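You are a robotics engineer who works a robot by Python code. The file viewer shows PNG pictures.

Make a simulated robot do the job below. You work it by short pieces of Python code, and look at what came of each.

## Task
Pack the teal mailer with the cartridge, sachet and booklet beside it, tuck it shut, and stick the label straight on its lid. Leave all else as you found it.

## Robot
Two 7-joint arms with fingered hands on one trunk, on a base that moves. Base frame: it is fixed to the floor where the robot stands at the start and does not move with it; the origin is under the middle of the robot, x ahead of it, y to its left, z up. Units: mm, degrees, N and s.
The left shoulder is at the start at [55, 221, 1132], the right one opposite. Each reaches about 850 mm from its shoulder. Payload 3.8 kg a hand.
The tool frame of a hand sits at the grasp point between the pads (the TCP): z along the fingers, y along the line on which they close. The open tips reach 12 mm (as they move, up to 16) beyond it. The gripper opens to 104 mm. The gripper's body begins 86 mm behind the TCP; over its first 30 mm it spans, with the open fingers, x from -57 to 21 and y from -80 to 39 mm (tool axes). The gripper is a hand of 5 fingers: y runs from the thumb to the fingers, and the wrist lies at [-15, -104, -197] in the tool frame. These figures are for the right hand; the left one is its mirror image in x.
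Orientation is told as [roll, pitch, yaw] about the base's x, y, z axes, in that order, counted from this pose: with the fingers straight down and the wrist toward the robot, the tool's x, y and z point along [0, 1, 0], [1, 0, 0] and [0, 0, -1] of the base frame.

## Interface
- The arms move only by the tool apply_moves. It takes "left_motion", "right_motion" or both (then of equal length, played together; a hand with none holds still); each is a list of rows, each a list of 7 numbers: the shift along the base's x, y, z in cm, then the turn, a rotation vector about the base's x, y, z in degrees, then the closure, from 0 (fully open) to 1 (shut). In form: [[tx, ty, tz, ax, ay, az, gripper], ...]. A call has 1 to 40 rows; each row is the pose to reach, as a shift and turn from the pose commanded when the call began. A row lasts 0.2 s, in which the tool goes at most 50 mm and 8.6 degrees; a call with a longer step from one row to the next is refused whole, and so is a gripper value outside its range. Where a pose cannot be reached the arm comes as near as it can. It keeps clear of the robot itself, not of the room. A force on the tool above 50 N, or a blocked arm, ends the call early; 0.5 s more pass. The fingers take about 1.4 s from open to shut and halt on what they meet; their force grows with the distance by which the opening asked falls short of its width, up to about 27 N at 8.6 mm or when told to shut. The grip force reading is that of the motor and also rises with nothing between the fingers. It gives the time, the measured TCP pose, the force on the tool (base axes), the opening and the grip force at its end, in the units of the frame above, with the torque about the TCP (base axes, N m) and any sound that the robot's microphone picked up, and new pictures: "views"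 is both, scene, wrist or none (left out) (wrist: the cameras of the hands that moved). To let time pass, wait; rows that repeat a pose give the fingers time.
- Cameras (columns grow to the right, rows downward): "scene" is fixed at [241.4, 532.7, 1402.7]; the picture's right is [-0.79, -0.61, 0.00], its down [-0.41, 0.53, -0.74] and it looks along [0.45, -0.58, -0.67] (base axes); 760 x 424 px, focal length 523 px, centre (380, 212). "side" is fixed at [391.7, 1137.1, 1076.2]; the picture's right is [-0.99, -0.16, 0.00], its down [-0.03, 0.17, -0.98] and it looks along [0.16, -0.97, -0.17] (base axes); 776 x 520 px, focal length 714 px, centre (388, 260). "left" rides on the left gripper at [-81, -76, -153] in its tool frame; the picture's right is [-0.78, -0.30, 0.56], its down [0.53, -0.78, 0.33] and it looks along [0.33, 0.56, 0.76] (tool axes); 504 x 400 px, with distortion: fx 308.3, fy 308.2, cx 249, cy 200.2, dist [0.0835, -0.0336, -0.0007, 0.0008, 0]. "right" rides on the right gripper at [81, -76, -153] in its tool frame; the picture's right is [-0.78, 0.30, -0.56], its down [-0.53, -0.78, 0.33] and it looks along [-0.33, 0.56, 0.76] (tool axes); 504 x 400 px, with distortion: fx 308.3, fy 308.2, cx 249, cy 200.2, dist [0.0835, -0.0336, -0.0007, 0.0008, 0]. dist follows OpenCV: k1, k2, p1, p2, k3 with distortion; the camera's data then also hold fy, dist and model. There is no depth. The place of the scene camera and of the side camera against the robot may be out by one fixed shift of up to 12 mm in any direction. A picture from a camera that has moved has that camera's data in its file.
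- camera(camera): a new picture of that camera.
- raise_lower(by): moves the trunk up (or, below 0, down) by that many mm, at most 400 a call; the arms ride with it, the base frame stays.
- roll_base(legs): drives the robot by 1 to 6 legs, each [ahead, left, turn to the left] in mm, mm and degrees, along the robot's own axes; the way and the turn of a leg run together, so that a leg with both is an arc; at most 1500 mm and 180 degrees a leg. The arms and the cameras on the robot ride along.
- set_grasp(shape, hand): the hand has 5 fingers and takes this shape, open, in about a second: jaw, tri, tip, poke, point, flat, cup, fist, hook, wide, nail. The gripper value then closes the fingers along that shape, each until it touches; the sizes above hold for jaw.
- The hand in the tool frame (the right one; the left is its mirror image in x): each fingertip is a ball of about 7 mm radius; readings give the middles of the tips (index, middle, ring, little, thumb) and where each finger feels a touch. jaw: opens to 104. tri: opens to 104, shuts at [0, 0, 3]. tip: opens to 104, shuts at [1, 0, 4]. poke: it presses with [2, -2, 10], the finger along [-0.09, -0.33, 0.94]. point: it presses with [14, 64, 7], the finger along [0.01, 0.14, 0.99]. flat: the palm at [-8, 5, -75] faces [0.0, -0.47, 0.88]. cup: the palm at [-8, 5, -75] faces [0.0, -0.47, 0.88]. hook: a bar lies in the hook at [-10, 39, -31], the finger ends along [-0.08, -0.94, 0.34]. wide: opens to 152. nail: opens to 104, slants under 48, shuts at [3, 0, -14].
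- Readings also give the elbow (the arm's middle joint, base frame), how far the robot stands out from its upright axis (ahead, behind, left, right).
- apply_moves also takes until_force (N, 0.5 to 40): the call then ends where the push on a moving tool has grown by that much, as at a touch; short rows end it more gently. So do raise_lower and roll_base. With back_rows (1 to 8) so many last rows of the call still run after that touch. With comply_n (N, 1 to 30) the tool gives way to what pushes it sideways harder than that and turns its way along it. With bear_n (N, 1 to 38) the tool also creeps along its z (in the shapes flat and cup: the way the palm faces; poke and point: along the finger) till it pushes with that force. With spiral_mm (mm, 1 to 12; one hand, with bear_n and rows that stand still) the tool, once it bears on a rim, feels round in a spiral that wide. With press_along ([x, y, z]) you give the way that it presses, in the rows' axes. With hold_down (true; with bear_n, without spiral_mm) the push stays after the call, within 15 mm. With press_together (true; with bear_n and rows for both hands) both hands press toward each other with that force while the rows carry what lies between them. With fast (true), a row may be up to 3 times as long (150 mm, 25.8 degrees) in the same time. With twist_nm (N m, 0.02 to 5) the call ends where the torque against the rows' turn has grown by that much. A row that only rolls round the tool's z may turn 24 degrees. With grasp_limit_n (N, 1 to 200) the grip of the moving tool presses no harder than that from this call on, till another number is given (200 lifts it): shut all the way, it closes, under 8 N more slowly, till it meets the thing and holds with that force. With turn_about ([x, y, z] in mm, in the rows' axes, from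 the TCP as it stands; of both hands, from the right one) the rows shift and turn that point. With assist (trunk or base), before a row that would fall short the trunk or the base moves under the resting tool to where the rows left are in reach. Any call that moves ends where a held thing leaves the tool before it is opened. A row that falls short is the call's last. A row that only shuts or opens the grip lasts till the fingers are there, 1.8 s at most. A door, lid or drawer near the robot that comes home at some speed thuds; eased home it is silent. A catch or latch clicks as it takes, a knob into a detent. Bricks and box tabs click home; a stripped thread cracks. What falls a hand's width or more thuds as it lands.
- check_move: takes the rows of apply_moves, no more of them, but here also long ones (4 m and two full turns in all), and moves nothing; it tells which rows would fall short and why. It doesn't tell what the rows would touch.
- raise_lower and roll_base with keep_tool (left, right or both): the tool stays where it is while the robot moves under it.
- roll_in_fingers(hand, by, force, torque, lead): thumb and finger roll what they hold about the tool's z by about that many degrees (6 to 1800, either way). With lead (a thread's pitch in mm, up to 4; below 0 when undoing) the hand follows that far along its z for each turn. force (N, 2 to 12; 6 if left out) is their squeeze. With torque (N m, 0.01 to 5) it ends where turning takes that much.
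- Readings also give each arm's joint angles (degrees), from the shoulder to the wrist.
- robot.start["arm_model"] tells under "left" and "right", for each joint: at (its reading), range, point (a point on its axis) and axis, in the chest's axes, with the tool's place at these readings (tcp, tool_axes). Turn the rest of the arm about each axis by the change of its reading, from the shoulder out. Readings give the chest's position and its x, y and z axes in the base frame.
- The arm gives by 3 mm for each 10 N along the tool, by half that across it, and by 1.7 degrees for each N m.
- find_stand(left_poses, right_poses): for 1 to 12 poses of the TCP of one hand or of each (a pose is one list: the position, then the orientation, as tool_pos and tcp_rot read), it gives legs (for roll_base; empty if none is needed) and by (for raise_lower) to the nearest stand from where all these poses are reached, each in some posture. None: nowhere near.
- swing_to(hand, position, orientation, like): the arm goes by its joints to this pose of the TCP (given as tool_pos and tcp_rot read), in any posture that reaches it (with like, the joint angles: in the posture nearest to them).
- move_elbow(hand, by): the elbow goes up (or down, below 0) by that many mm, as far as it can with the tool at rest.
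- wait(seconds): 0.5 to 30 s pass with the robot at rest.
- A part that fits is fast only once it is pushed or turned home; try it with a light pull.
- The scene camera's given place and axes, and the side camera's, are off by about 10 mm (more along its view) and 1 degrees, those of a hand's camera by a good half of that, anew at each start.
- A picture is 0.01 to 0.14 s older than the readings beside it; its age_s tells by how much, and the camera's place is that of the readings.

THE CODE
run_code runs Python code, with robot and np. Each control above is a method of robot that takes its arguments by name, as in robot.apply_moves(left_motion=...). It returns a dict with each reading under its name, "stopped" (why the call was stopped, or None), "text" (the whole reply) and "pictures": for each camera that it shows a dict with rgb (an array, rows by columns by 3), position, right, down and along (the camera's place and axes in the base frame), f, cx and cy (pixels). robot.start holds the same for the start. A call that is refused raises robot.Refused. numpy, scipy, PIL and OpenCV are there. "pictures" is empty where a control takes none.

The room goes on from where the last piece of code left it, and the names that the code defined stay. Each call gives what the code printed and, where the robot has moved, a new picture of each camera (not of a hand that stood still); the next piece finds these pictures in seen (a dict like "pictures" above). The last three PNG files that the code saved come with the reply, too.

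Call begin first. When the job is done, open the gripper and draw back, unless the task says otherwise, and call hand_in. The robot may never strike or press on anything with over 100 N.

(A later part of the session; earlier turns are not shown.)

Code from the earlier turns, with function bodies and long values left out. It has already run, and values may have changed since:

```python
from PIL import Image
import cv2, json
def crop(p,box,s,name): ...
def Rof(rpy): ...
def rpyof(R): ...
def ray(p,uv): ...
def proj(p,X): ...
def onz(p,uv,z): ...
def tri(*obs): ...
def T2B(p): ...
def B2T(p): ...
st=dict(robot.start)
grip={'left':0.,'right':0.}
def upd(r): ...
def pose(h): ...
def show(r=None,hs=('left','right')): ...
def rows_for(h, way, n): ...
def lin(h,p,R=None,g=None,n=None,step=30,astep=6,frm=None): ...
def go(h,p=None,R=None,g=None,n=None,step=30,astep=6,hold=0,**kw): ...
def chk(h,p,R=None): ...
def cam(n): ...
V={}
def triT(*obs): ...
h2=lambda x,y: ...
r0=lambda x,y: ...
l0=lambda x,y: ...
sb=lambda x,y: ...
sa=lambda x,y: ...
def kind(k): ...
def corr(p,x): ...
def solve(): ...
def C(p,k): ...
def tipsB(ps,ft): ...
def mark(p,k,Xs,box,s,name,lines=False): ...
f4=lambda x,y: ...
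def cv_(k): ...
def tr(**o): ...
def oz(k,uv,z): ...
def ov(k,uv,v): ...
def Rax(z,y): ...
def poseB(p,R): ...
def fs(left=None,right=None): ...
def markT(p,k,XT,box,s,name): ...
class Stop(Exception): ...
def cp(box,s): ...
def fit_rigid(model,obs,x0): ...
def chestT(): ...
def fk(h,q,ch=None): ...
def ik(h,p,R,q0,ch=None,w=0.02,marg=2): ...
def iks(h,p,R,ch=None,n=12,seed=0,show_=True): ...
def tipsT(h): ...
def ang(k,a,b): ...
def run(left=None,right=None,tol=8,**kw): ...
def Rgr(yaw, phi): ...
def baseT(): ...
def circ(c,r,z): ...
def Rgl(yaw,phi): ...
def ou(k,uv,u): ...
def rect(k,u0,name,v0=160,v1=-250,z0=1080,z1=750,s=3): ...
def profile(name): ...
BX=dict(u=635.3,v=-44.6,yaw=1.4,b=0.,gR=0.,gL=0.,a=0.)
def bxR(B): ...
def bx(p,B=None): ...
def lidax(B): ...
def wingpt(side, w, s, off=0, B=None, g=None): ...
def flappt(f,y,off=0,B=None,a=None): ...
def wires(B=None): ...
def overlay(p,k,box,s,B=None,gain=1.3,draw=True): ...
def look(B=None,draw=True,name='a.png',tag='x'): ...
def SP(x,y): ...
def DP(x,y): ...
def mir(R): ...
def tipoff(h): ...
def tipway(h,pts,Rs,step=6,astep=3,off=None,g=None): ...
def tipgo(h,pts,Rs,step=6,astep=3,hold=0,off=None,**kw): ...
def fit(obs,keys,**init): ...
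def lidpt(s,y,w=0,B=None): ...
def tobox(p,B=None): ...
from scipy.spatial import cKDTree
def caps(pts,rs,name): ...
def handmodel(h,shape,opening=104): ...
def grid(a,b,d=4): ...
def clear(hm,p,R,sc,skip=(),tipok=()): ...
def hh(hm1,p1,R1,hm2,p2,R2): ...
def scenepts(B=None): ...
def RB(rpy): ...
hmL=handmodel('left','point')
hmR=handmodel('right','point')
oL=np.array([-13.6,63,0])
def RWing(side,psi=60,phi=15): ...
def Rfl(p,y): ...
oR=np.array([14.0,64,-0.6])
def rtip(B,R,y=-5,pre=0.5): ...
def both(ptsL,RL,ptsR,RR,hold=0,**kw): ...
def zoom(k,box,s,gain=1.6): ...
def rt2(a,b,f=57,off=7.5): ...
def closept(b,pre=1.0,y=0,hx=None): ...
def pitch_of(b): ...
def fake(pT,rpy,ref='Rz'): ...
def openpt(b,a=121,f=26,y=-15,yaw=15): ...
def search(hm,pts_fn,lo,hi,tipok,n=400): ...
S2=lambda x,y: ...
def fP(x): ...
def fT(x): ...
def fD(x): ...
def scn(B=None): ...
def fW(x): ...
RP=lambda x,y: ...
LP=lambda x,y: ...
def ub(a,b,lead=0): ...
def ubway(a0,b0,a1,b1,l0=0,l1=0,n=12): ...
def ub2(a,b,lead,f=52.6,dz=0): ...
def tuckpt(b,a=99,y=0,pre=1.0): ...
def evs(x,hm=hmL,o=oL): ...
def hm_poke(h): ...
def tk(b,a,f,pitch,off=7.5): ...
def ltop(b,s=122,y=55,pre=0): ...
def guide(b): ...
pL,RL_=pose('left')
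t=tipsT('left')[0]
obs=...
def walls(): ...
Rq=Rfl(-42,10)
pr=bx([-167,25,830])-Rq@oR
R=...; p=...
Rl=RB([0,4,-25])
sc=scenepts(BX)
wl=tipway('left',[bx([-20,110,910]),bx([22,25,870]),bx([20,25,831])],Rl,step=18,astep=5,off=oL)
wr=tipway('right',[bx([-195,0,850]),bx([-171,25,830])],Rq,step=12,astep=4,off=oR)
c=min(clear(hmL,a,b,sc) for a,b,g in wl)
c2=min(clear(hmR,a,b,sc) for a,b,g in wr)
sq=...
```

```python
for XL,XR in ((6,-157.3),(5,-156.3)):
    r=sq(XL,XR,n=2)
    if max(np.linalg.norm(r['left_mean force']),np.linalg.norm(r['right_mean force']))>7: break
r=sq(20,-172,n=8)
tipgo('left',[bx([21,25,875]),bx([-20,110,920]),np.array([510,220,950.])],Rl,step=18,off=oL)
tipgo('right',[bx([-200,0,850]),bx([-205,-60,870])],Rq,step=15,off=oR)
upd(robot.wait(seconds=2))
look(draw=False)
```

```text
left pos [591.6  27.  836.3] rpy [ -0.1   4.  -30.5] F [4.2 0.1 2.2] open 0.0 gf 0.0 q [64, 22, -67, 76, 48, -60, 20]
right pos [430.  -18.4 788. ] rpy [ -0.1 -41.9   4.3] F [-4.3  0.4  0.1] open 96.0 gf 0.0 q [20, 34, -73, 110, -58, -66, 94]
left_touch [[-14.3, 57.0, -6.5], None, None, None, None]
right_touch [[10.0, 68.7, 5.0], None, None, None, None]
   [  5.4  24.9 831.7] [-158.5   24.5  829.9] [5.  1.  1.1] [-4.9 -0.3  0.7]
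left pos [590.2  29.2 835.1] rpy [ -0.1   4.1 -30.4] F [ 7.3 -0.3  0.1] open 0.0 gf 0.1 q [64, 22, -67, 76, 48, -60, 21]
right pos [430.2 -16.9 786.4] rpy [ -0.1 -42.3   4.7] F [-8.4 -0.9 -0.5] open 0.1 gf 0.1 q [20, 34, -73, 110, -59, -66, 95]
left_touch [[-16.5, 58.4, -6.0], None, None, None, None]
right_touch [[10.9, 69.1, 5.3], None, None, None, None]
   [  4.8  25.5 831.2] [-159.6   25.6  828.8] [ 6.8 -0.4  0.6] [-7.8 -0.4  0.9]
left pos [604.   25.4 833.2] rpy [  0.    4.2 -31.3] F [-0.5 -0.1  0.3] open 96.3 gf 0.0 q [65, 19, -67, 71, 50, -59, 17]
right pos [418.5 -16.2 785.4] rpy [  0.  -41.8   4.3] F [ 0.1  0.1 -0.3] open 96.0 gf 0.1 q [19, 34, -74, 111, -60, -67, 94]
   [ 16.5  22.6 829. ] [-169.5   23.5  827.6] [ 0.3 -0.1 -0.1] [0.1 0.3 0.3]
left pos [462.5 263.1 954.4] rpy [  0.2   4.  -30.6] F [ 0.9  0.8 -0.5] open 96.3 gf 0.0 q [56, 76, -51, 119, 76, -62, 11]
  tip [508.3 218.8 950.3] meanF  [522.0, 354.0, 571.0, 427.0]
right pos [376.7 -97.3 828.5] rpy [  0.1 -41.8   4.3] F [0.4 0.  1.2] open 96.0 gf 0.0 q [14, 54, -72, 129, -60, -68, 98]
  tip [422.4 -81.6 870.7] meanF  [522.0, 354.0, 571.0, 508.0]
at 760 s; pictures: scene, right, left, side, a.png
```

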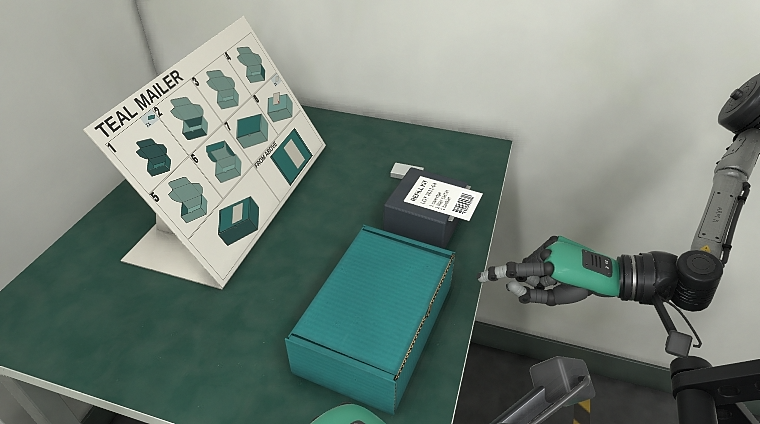

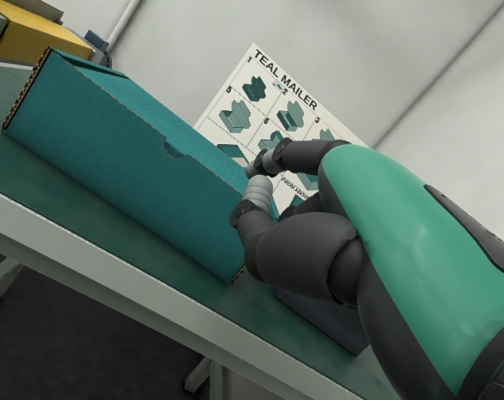

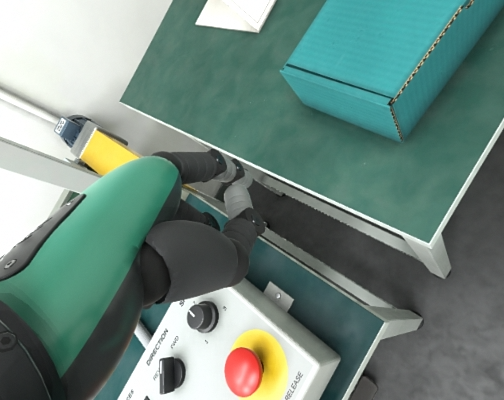

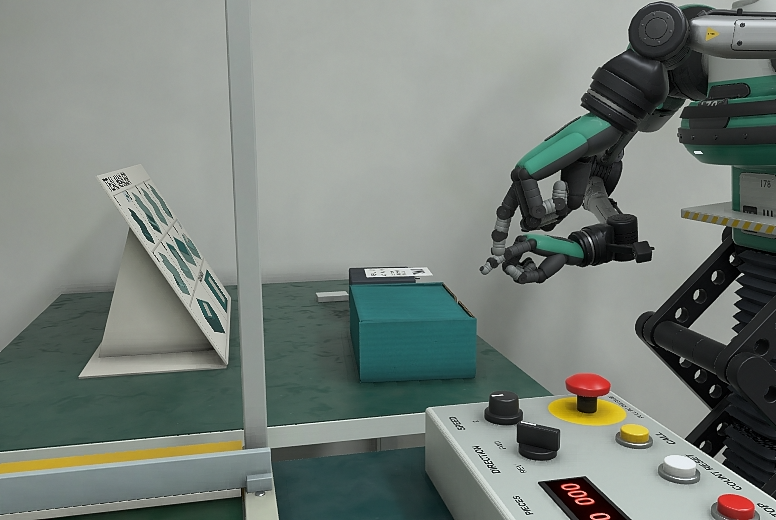

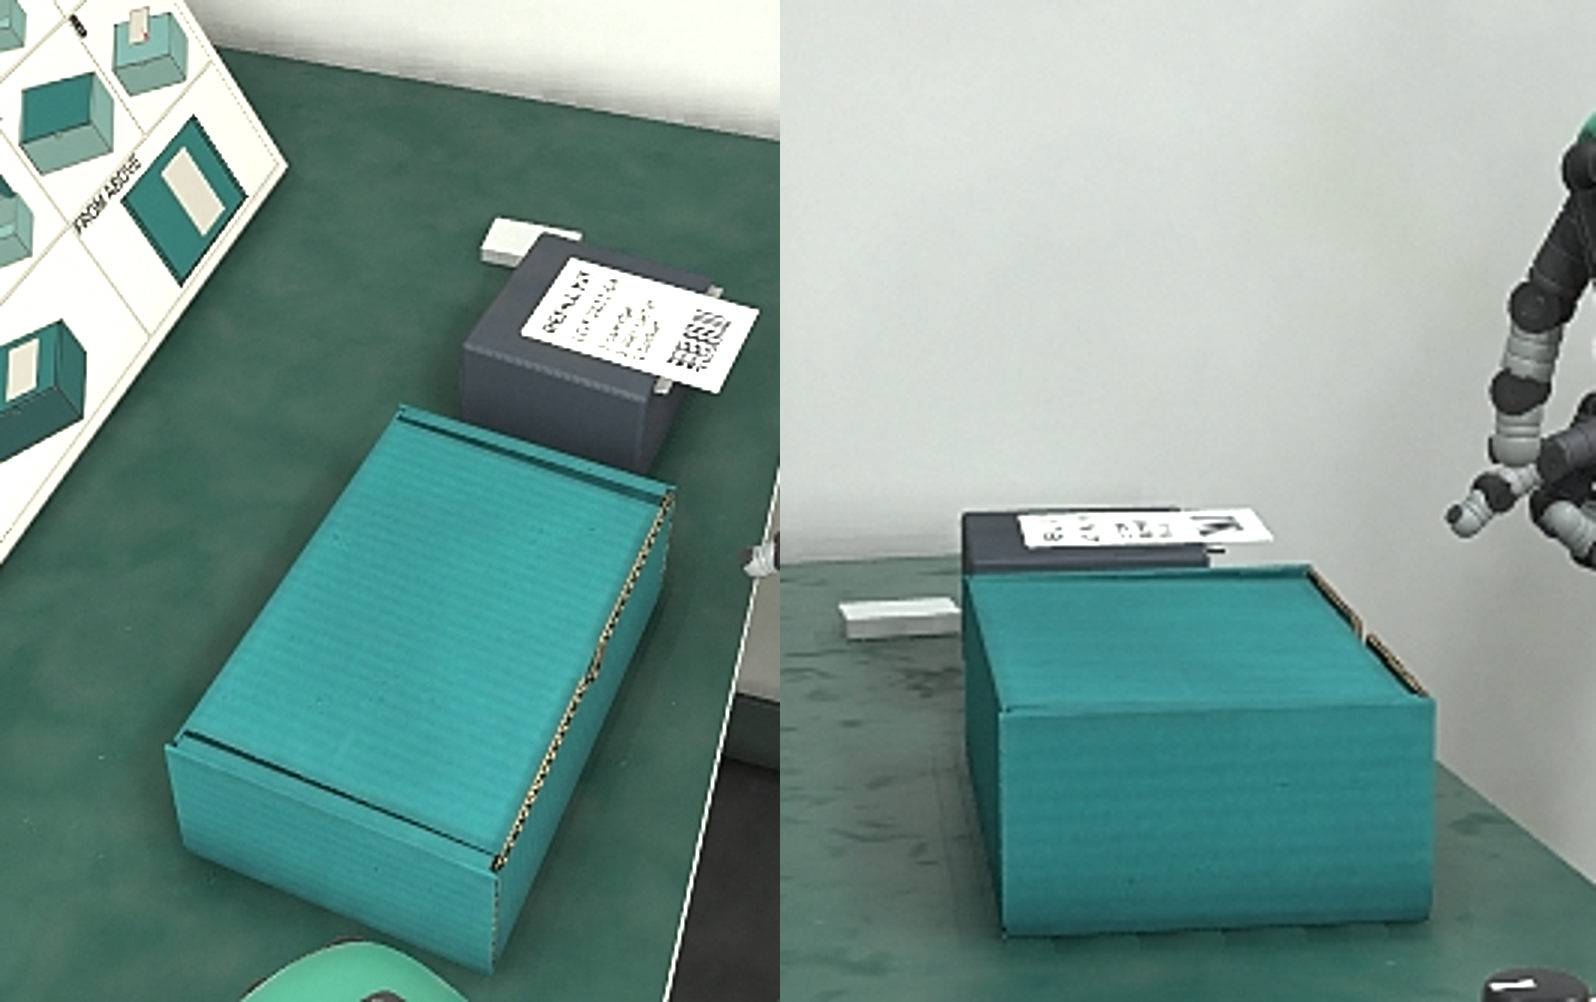

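```python
go('right',[450,-100,930],Rof([0,-42,4]),step=25)
go('right',[640,-170,950],Rof([0,-45,-25]),step=25,hold=2)
V['Rc']=cam('right'); print(st['stands out'])
```

```text
right pos [ 450.2 -100.2  930. ] rpy [ -0.3 -41.7   4.4] F [-0.4 -0.4  0. ] open 96.0 gf 0.1 q [26, 56, -61, 138, -34, -68, 82]
right pos [ 639.  -170.9  947.5] rpy [  0.5 -45.3 -25.5] F [-0.2  0.2  1. ] open 96.0 gf 0.1 q [44, 30, -54, 98, -33, -77, 80]
[698.0, 354.0, 571.0, 424.0]
at 764 s; pictures: scene, right, side
```

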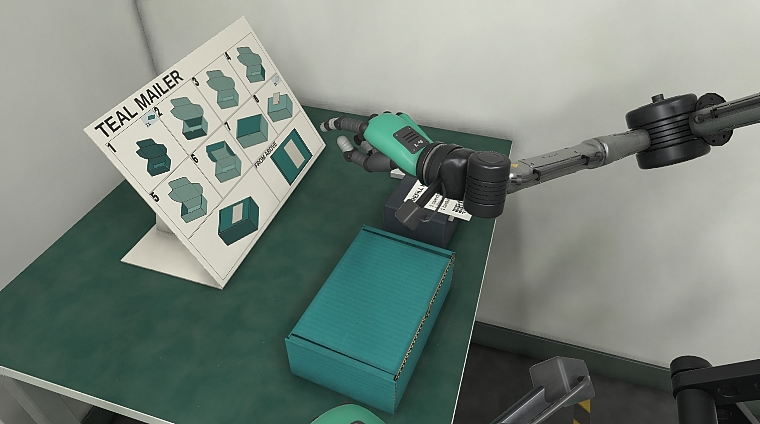

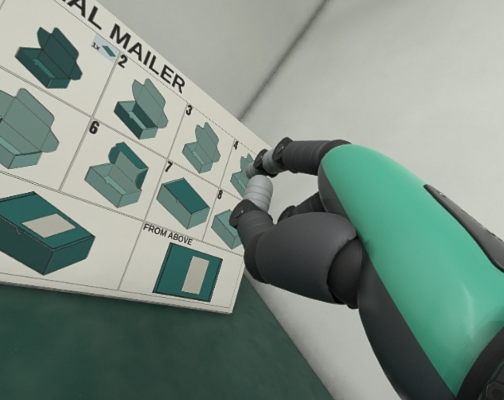

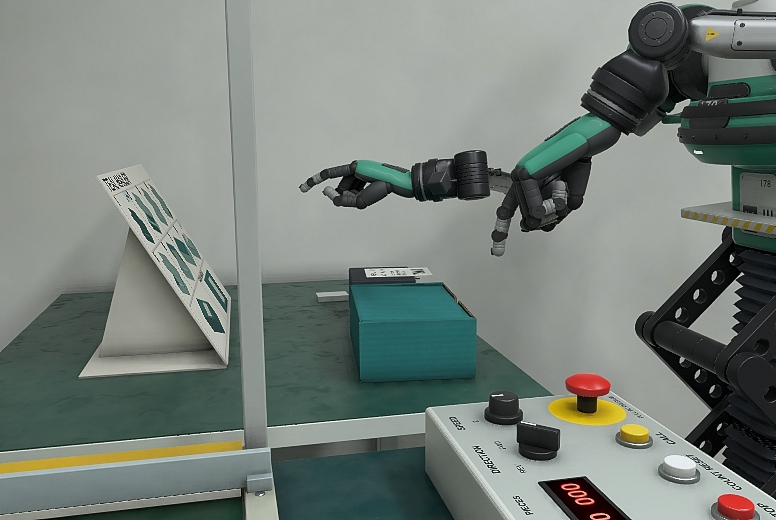

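```python
a=zoom('Rc',(140,220,240,315),8,1.4); b=zoom('Rc',(0,180,100,275),8,1.4)
Image.fromarray(np.hstack([a,b])).save('a.png')
```

```text
at 764 s; pictures: a.png
```

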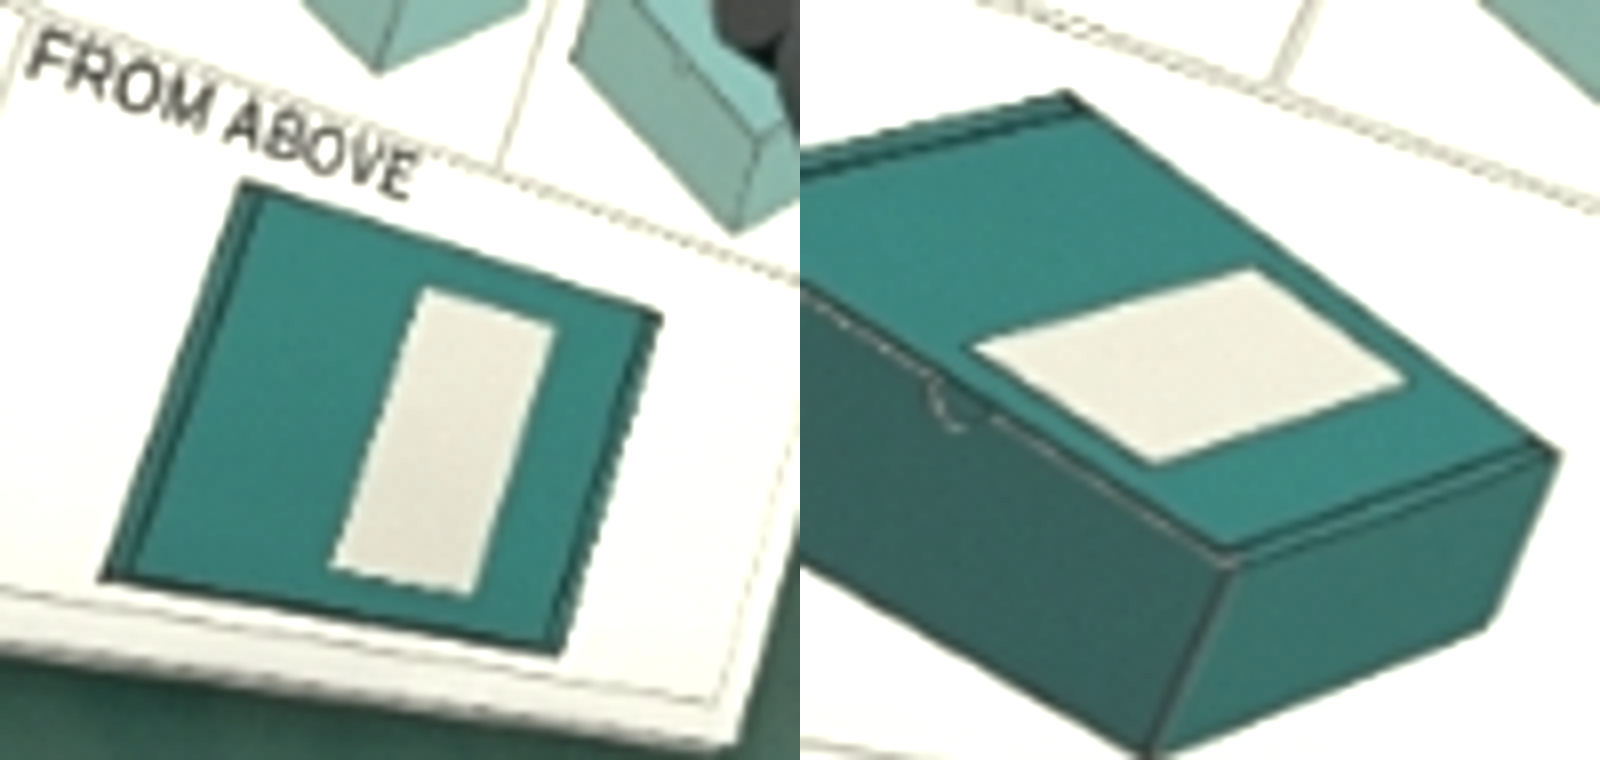

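```python
def und(pts):
    K=np.array([[308.3,0,249],[0,308.2,200.2],[0,0,1]]); return cv2.undistortPoints(np.array(pts,float).reshape(-1,1,2),K,np.array([0.0835,-0.0336,-0.0007,0.0008,0])).reshape(-1,2)
A=lambda x,y:(140+(x+.5)/8-.5,220+(y+.5)/8-.5)
src=und([A(240,178),A(665,315),A(560,658),A(97,580)]); dst=np.array([[0,118],[0,-118],[-150,-118],[-150,118]],float)
H=cv2.getPerspectiveTransform(src.astype(np.float32),dst.astype(np.float32))
L=cv2.perspectiveTransform(und([A(424,286),A(556,327),A(472,598),A(329,567)]).reshape(-1,1,2),H).reshape(-1,2); print(L.round(1),L.mean(0))
a=zoom('Sx',(250,105,330,205),7,1.2); Image.fromarray(a).save('a.png')
```

```text
[[ -18.4   17.5]
 [ -18.7  -57.8]
 [-132.7  -58.8]
 [-131.1   18.3]] [-75.2 -20.2]
at 764 s; pictures: a.png
```

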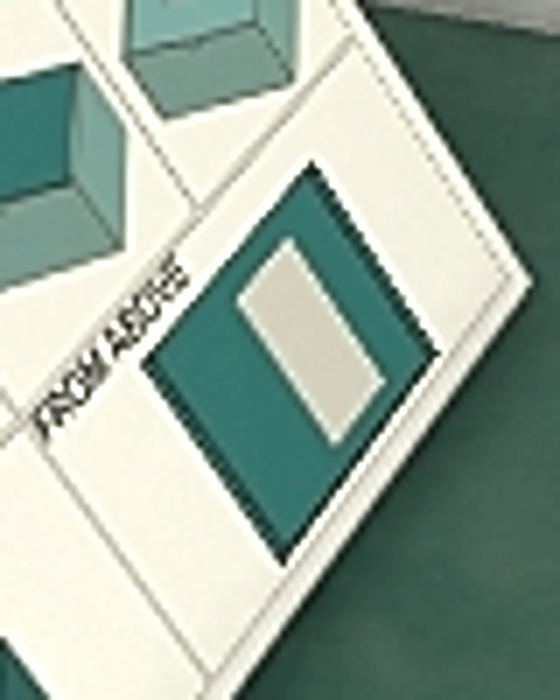

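```python
go('right',[500,-210,960],Rof([0,-55,-8]),step=25)
upd(robot.set_grasp(shape='tri',hand='right')); grip['right']=0
Rlab=Rof([0,-80,-6.6])
w=lin('right',[420,-252,920],Rlab,g=0.7,step=20,astep=5); w+=lin('right',[405,-254,850],Rlab,g=0.7,step=15,frm=(np.array([420,-252,920.]),Rlab))
print(robot.check_move(right_motion=rows_for('right',w,len(w)))['text'][:300])
run(right=w+[w[-1]]*2); grip['right']=0.7
print(st['stands out'],B2T(st['right_elbow']),st['right_fingertips'])
V['Rc']=cam('right'); V['Sc']=cam('scene'); V['Dc']=cam('side')
```

```text
right pos [ 499.5 -208.9  960.9] rpy [  0.  -55.   -8.3] F [-0.4  0.8 -1. ] open 96.0 gf 0.0 q [23, 64, -54, 131, -47, -69, 98]
every row is in reach
right fingertips at the last pose, as now bent (base frame): [[479.0, -85.0, 908.0], [483.0, -103.0, 904.0], [419.0, -135.0, 853.0], [415.0, -148.0, 852.0], [460.0, -98.0, 793.0]]
right pos [ 405.3 -256.6  851.8] rpy [  0.5 -80.   -7.2] F [ 0.5  0.  -1. ] open 32.1 gf 0.1 q [8, 58, -67, 103, -98, -90, 135]
[522.0, 354.0, 571.0, 529.0] [  55.8 -441.6 1010.6] [[8.9, 23.0, 3.6], [-9.2, 23.2, 4.0], [-24.9, -7.2, -55.6], [-36.7, -7.2, -61.3], [-0.6, -23.8, 3.0]]
at 770 s; pictures: scene, right, side
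```

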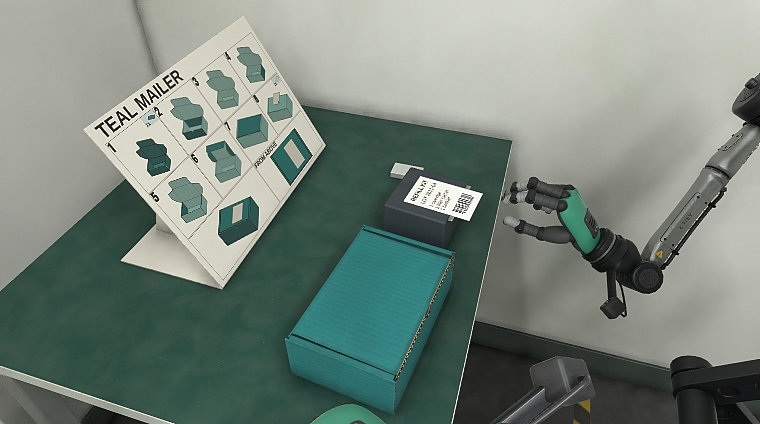

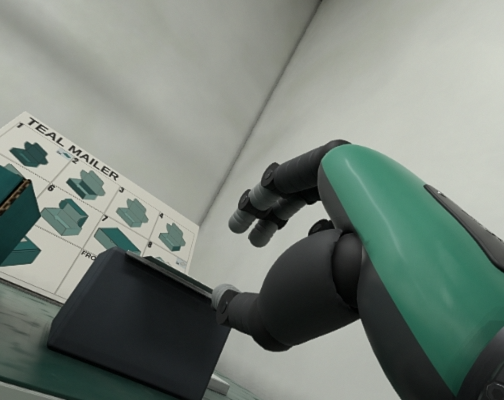

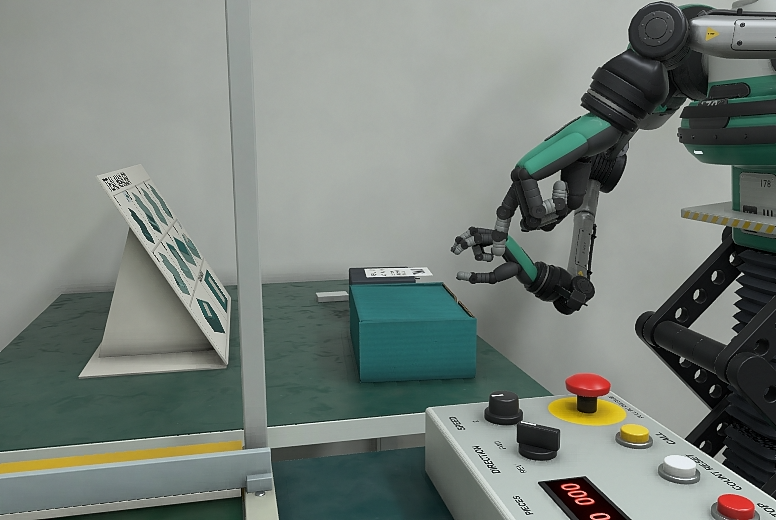

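```python
a=zoom('Rc',(90,225,230,325),5,1.8); b=zoom('Sc',(395,165,495,236),7,1.1); c=zoom('Dc',(345,255,445,295),14,1.1)
Image.fromarray(np.vstack([np.hstack([a[:497],b[:497]]),c])).save('a.png')
```

```text
at 770 s; pictures: a.png
```

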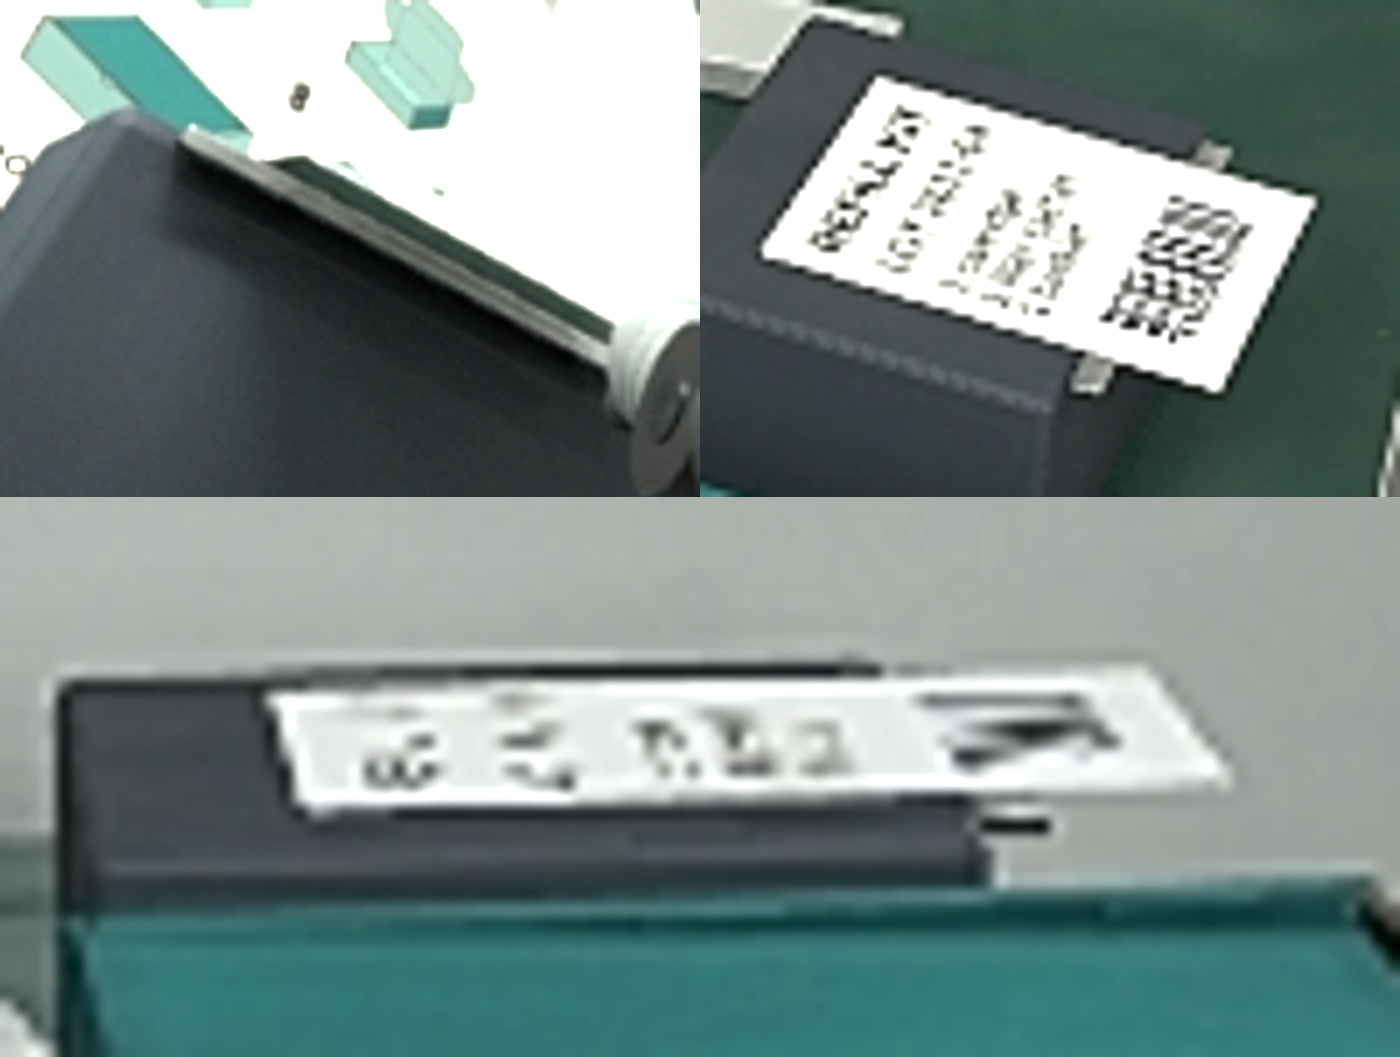

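```python
R3=lambda x,y:(90+(x+.5)/5-.5,225+(y+.5)/5-.5); S3=lambda x,y:(395+(x-700+.5)/7-.5,165+(y+.5)/7-.5); D3=lambda x,y:(345+(x+.5)/14-.5,255+(y-497+.5)/14-.5)
Cn={}
for n,o in (('FL',dict(Rc=R3(302,154),Sc=S3(1222,395),Dc=D3(1238,790))),('FR',dict(Sc=S3(1321,198),Dc=D3(1143,660))),('BL',dict(Sc=S3(757,255),Dc=D3(302,818))),('BR',dict(Sc=S3(878,72),Dc=D3(262,690))),('barL',dict(Rc=R3(188,130),Sc=S3(1100,394),Dc=D3(1050,824)))):
    x,e=tr(**o); Cn[n]=x; print(n,x,e)
print(tr(Rc=R3(302,154),Sc=S3(1222,395)))
```

```text
FL [ 463.  -224.7  834.5] [0.4, 0.8, 0.5]
FR [ 454.6 -301.1  836.7] [1.2, 1.2]
BL [ 578.6 -236.8  834. ] [0.1, 0.1]
BR [ 570.1 -315.9  835.1] [0.3, 0.3]
barL [ 489.5 -216.   833.5] [0.3, 0.3, 0.2]
(array([ 462.8, -224.6,  834.2]), [0.6, 0.6])
at 770 s; pictures: none, as the robot has not moved
```

```python
Rlab=Rof([0,-83,-6.6]); el=np.array([np.cos(np.radians(-6.6)),np.sin(np.radians(-6.6)),0])
fe=np.array([458.9,-262.8,834.8]); og=np.array([0,0,3.2])
gp=fe+el*13-Rlab@og
go('right',gp-el*35,Rlab,step=10); r=go('right',gp,Rlab,step=4,hold=3)
print(gp,tipsT('right'),r.get('right_touch'))
V['Rc']=cam('right'); V['Sc']=cam('scene'); V['Dc']=cam('side')
a=zoom('Rc',(150,190,290,330),5,1.8); b=zoom('Sc',(420,155,520,255),7,1.1); c=zoom('Dc',(370,250,470,295),14,1.1)
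Image.fromarray(np.vstack([np.hstack([a,b]),c])).resize((1050,998)).save('a.png')
```

```text
right pos [ 431.4 -258.2  833.9] rpy [ -0.3 -83.1  -6. ] F [0.2 0.6 0.6] open 32.1 gf 0.1 q [12, 52, -66, 92, -100, -89, 140]
right pos [ 471.1 -264.6  836. ] rpy [ -0.3 -83.1  -6.5] F [ 0.3  0.5 -1.1] open 32.1 gf 0.0 q [17, 50, -67, 88, -98, -86, 142]
[ 468.7 -263.9  835.2] [[ 478.4 -256.5  858.4]
 [ 476.7 -274.5  858.6]
 [ 412.4 -282.7  835.5]
 [ 405.4 -293.8  836.2]
 [ 471.1 -265.3  812. ]] None
at 773 s; pictures: scene, right, side, a.png
```

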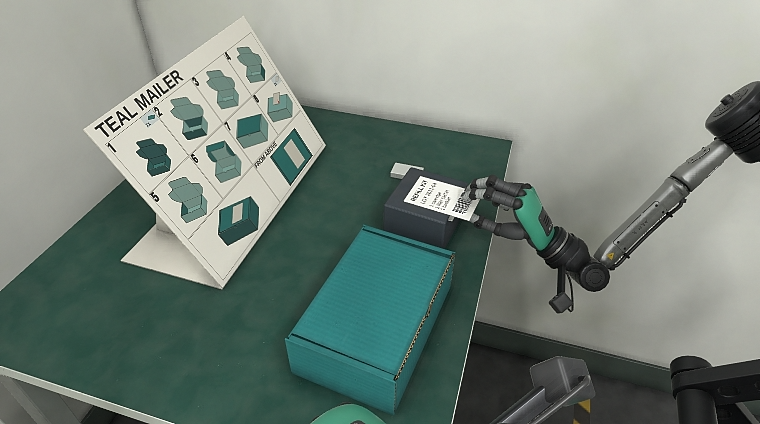

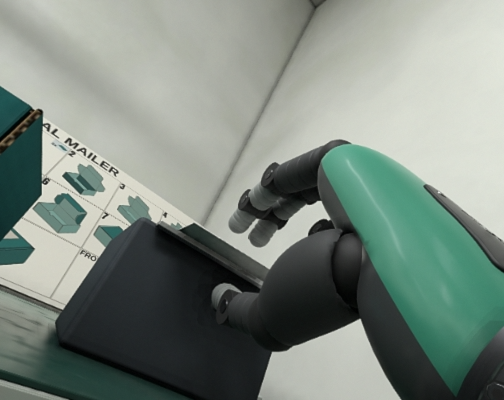

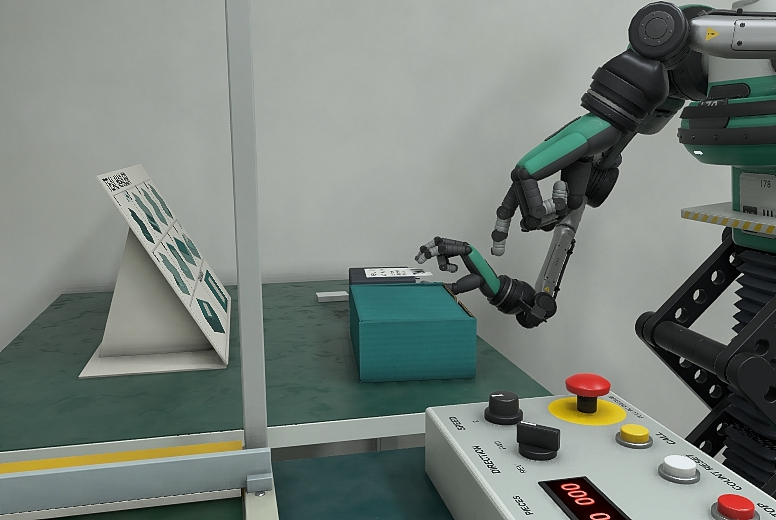

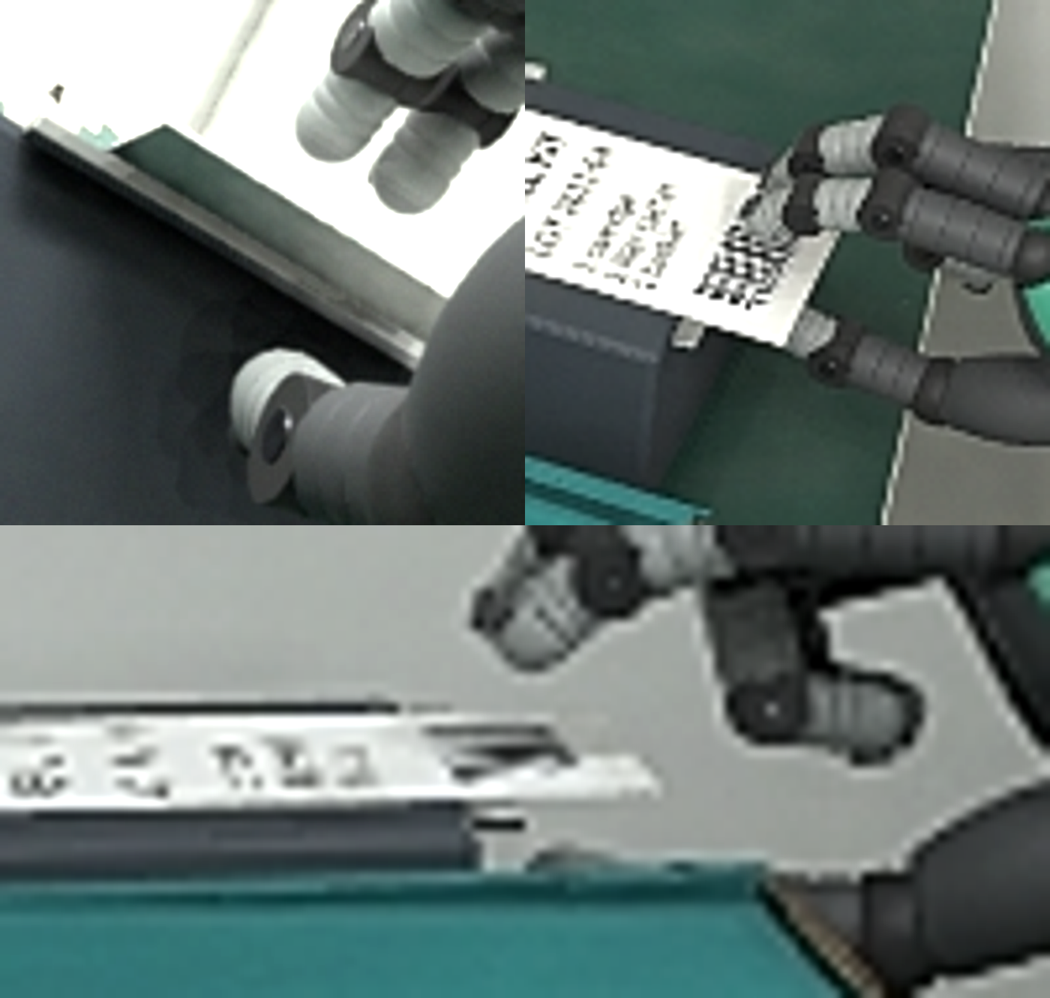

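```python
p,R_=pose('right'); p=p-el*1.5+[0,0,-0.7]
r=run(right=[(p,R_,0.7)]*2+[(p,R_,1.0)]*10,grasp_limit_n=10); grip['right']=1.0
print(r.get('right_touch'),r['right_fingertips'],B2T(r['right_mean force']),r.get('heard'))
if r['right_grip_force']<5:
    p,R_=pose('right'); r=run(right=[(p,R_,1.0)]*6,grasp_limit_n=10); print(r.get('right_touch'),r['right_fingertips'],B2T(r['right_mean force']))
def labview(sb=(400,155,520,255),db=(350,235,470,295),name='a.png'):
    V['Rc']=cam('right'); V['Sc']=cam('scene'); V['Dc']=cam('side')
    a=zoom('Rc',(130,170,310,350),500/180,1.8); b=zoom('Sc',sb,500/(sb[3]-sb[1]),1.1); top=np.hstack([a[:498],b[:498]])
    c=zoom('Dc',db,top.shape[1]/(db[2]-db[0]),1.1); n=min(top.shape[1],c.shape[1])
    Image.fromarray(np.vstack([top[:,:n],c[:,:n]])).save(name)
labview()
```

```text
right pos [ 469.  -263.6  833.5] rpy [ -0.7 -83.1  -6.3] F [2.3 0.1 1.5] open 0.8 gf 9.8 q [16, 50, -67, 88, -98, -86, 141]
right_touch [[9.8, 1.0, 4.2], [-8.7, 1.0, 4.2], None, None, [0.0, 0.7, 0.3]]
[[9.8, 1.0, 4.2], [-8.7, 1.0, 4.2], None, None, [0.0, 0.7, 0.3]] [[8.8, 6.2, 3.6], [-9.2, 6.0, 4.0], [-25.1, -5.2, -65.5], [-37.2, -5.0, -70.0], [0.1, -6.4, 2.2]] [0.5 0.  1.1] None
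at 777 s; pictures: scene, right, side, a.png
```

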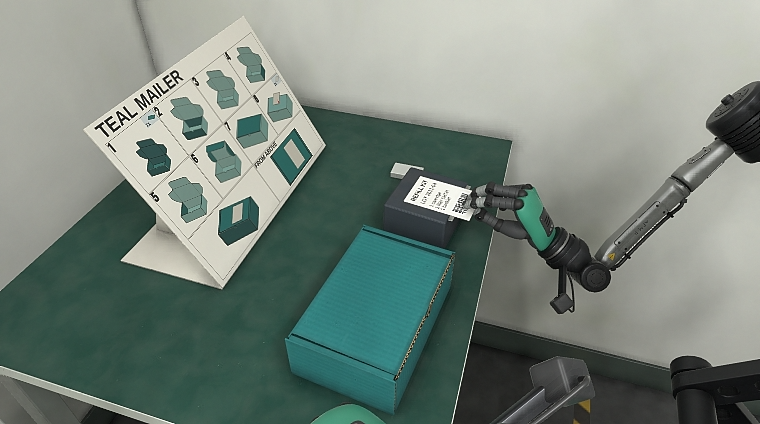

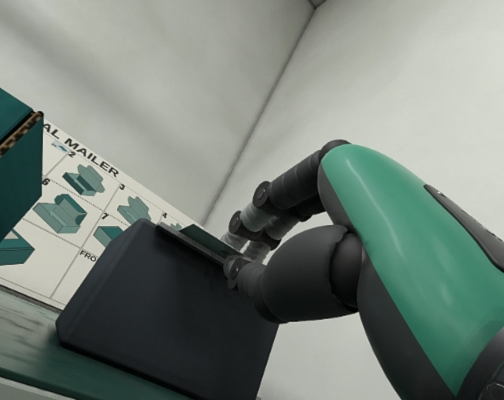

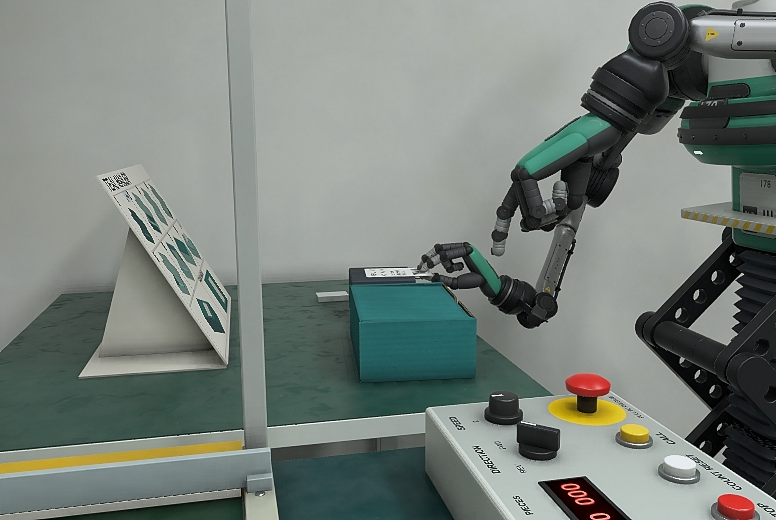

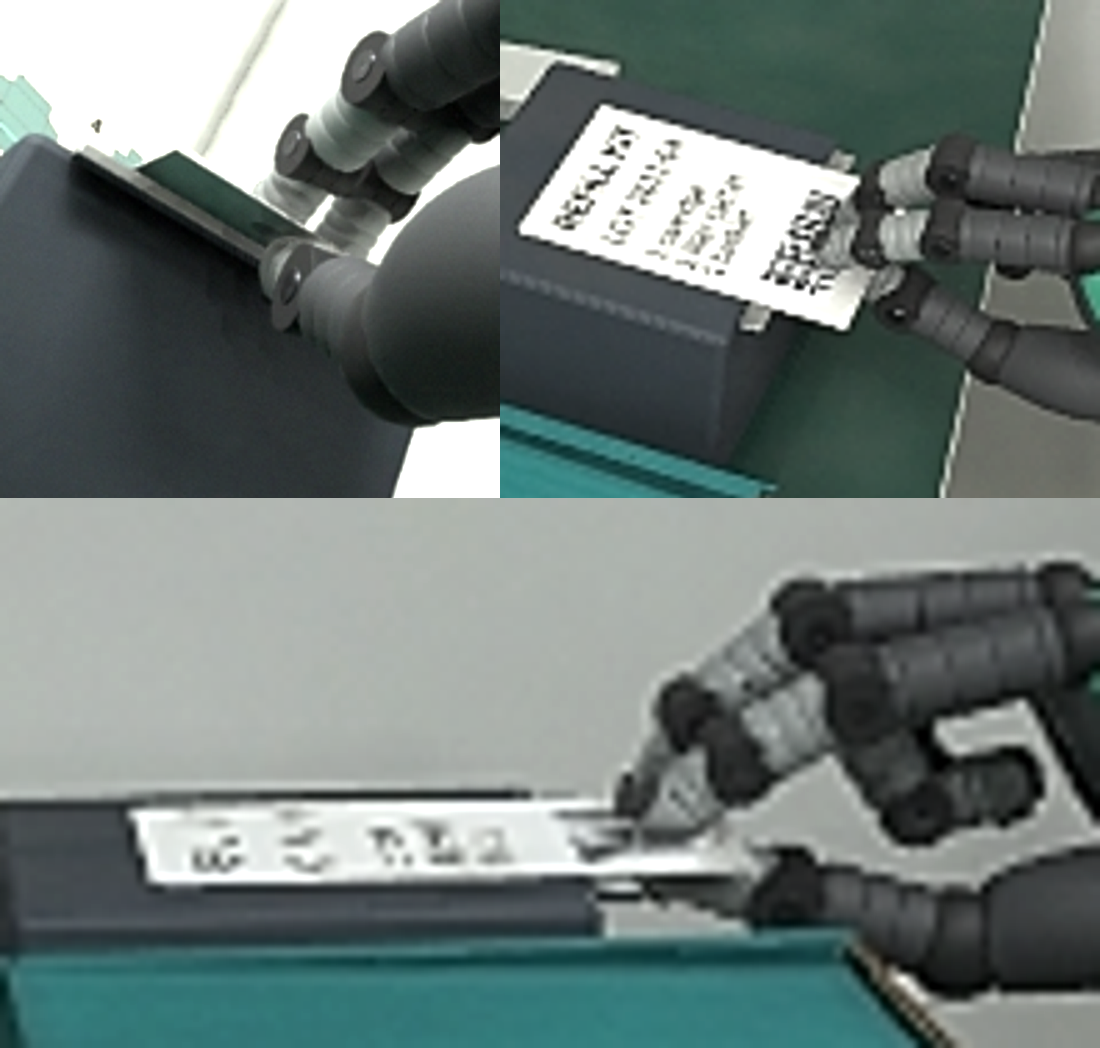

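```python
p,R_=pose('right'); pG,RG=p.copy(),R_.copy()
r=run(right=[(p+[0,0,1.5*i]+el*0.05*i,R_,1.0) for i in range(1,9)]+[(p+[0,0,12]+el*0.4,R_,1.0)]*3,until_force=8)
print(r['stopped'],r.get('right_touch'),B2T(r['right_mean force']) if 'right_mean force' in r else '',r.get('heard'))
labview()
```

```text
right pos [ 469.3 -264.3  847.4] rpy [ -0.5 -83.1  -6.3] F [-0.  -0.1 -0.1] open 0.8 gf 10.2 q [16, 52, -66, 91, -97, -85, 140]
right_touch [[9.4, 1.3, 2.3], [-9.8, -0.6, 3.3], None, None, [-0.5, 0.2, 2.1]]
None [[9.4, 1.3, 2.3], [-9.8, -0.6, 3.3], None, None, [-0.5, 0.2, 2.1]] [-0.2 -0.2 -0.1] None
at 780 s; pictures: scene, right, side, a.png
```

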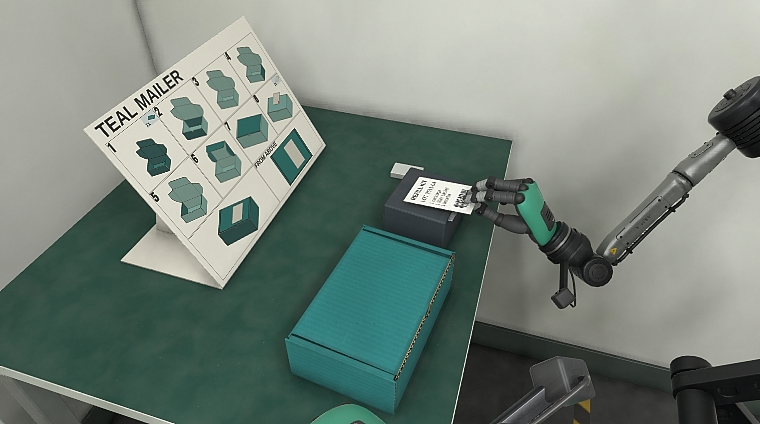

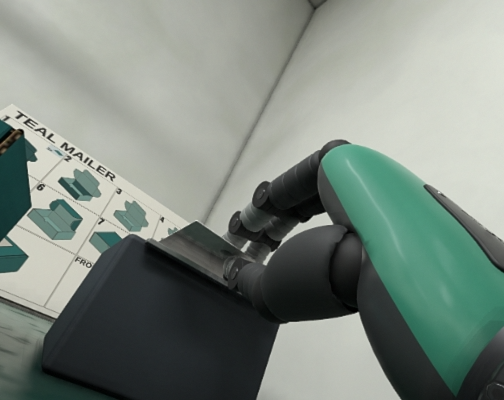

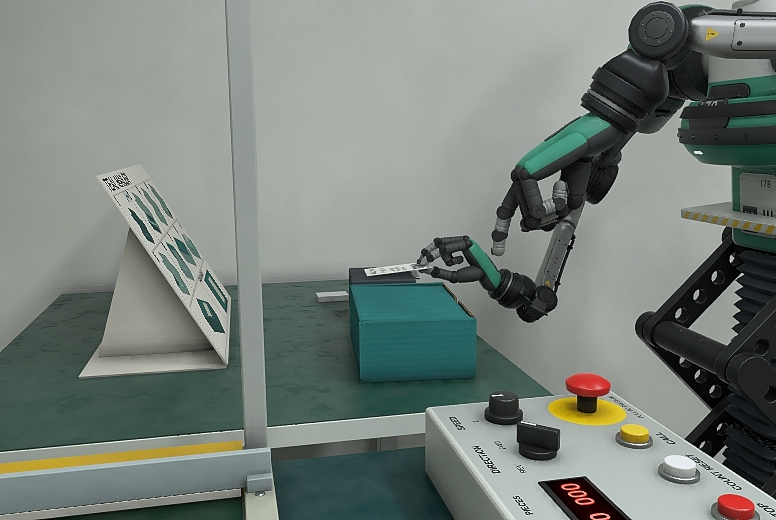

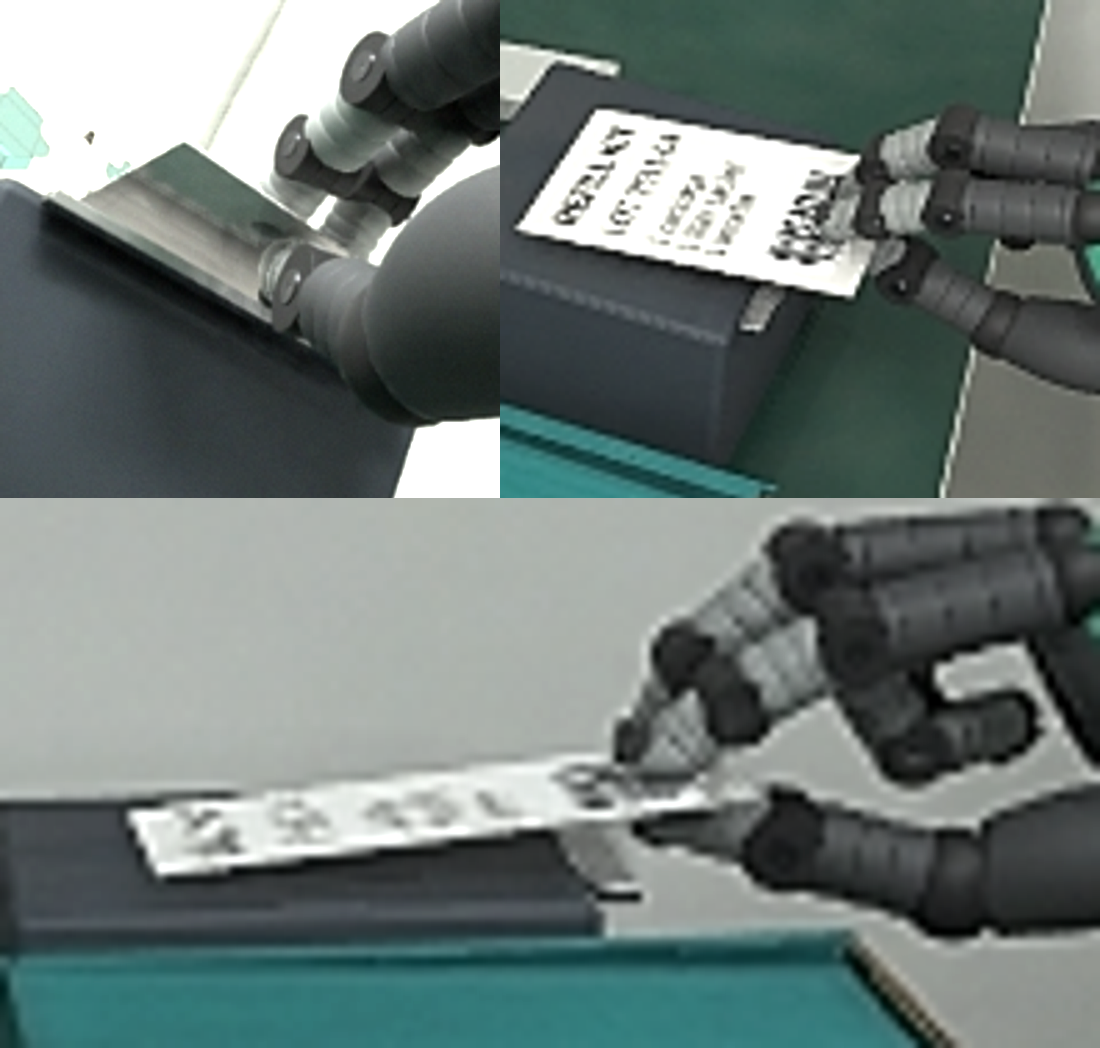

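```python
p,R_=pose('right')
r=run(right=[(p+[0,0,3*i]-el*0.5*i,R_,1.0) for i in range(1,16)]+[(p+[0,0,45]-el*7.5,R_,1.0)]*3)
print(r.get('right_touch'),B2T(r['right_mean force']))
labview(sb=(400,135,520,235),db=(350,215,470,290))
```

```text
right pos [ 460.8 -264.   890.5] rpy [ -0.5 -83.1  -6.4] F [-0.5 -0.   0.4] open 1.0 gf 10.0 q [15, 59, -64, 103, -95, -84, 135]
right_touch [[8.9, 0.6, 3.1], [-8.2, 0.1, 2.4], None, None, [-0.8, 0.1, 1.4]]
[[8.9, 0.6, 3.1], [-8.2, 0.1, 2.4], None, None, [-0.8, 0.1, 1.4]] [ 0.4 -0.4  0.3]
at 783 s; pictures: scene, right, side, a.png
```

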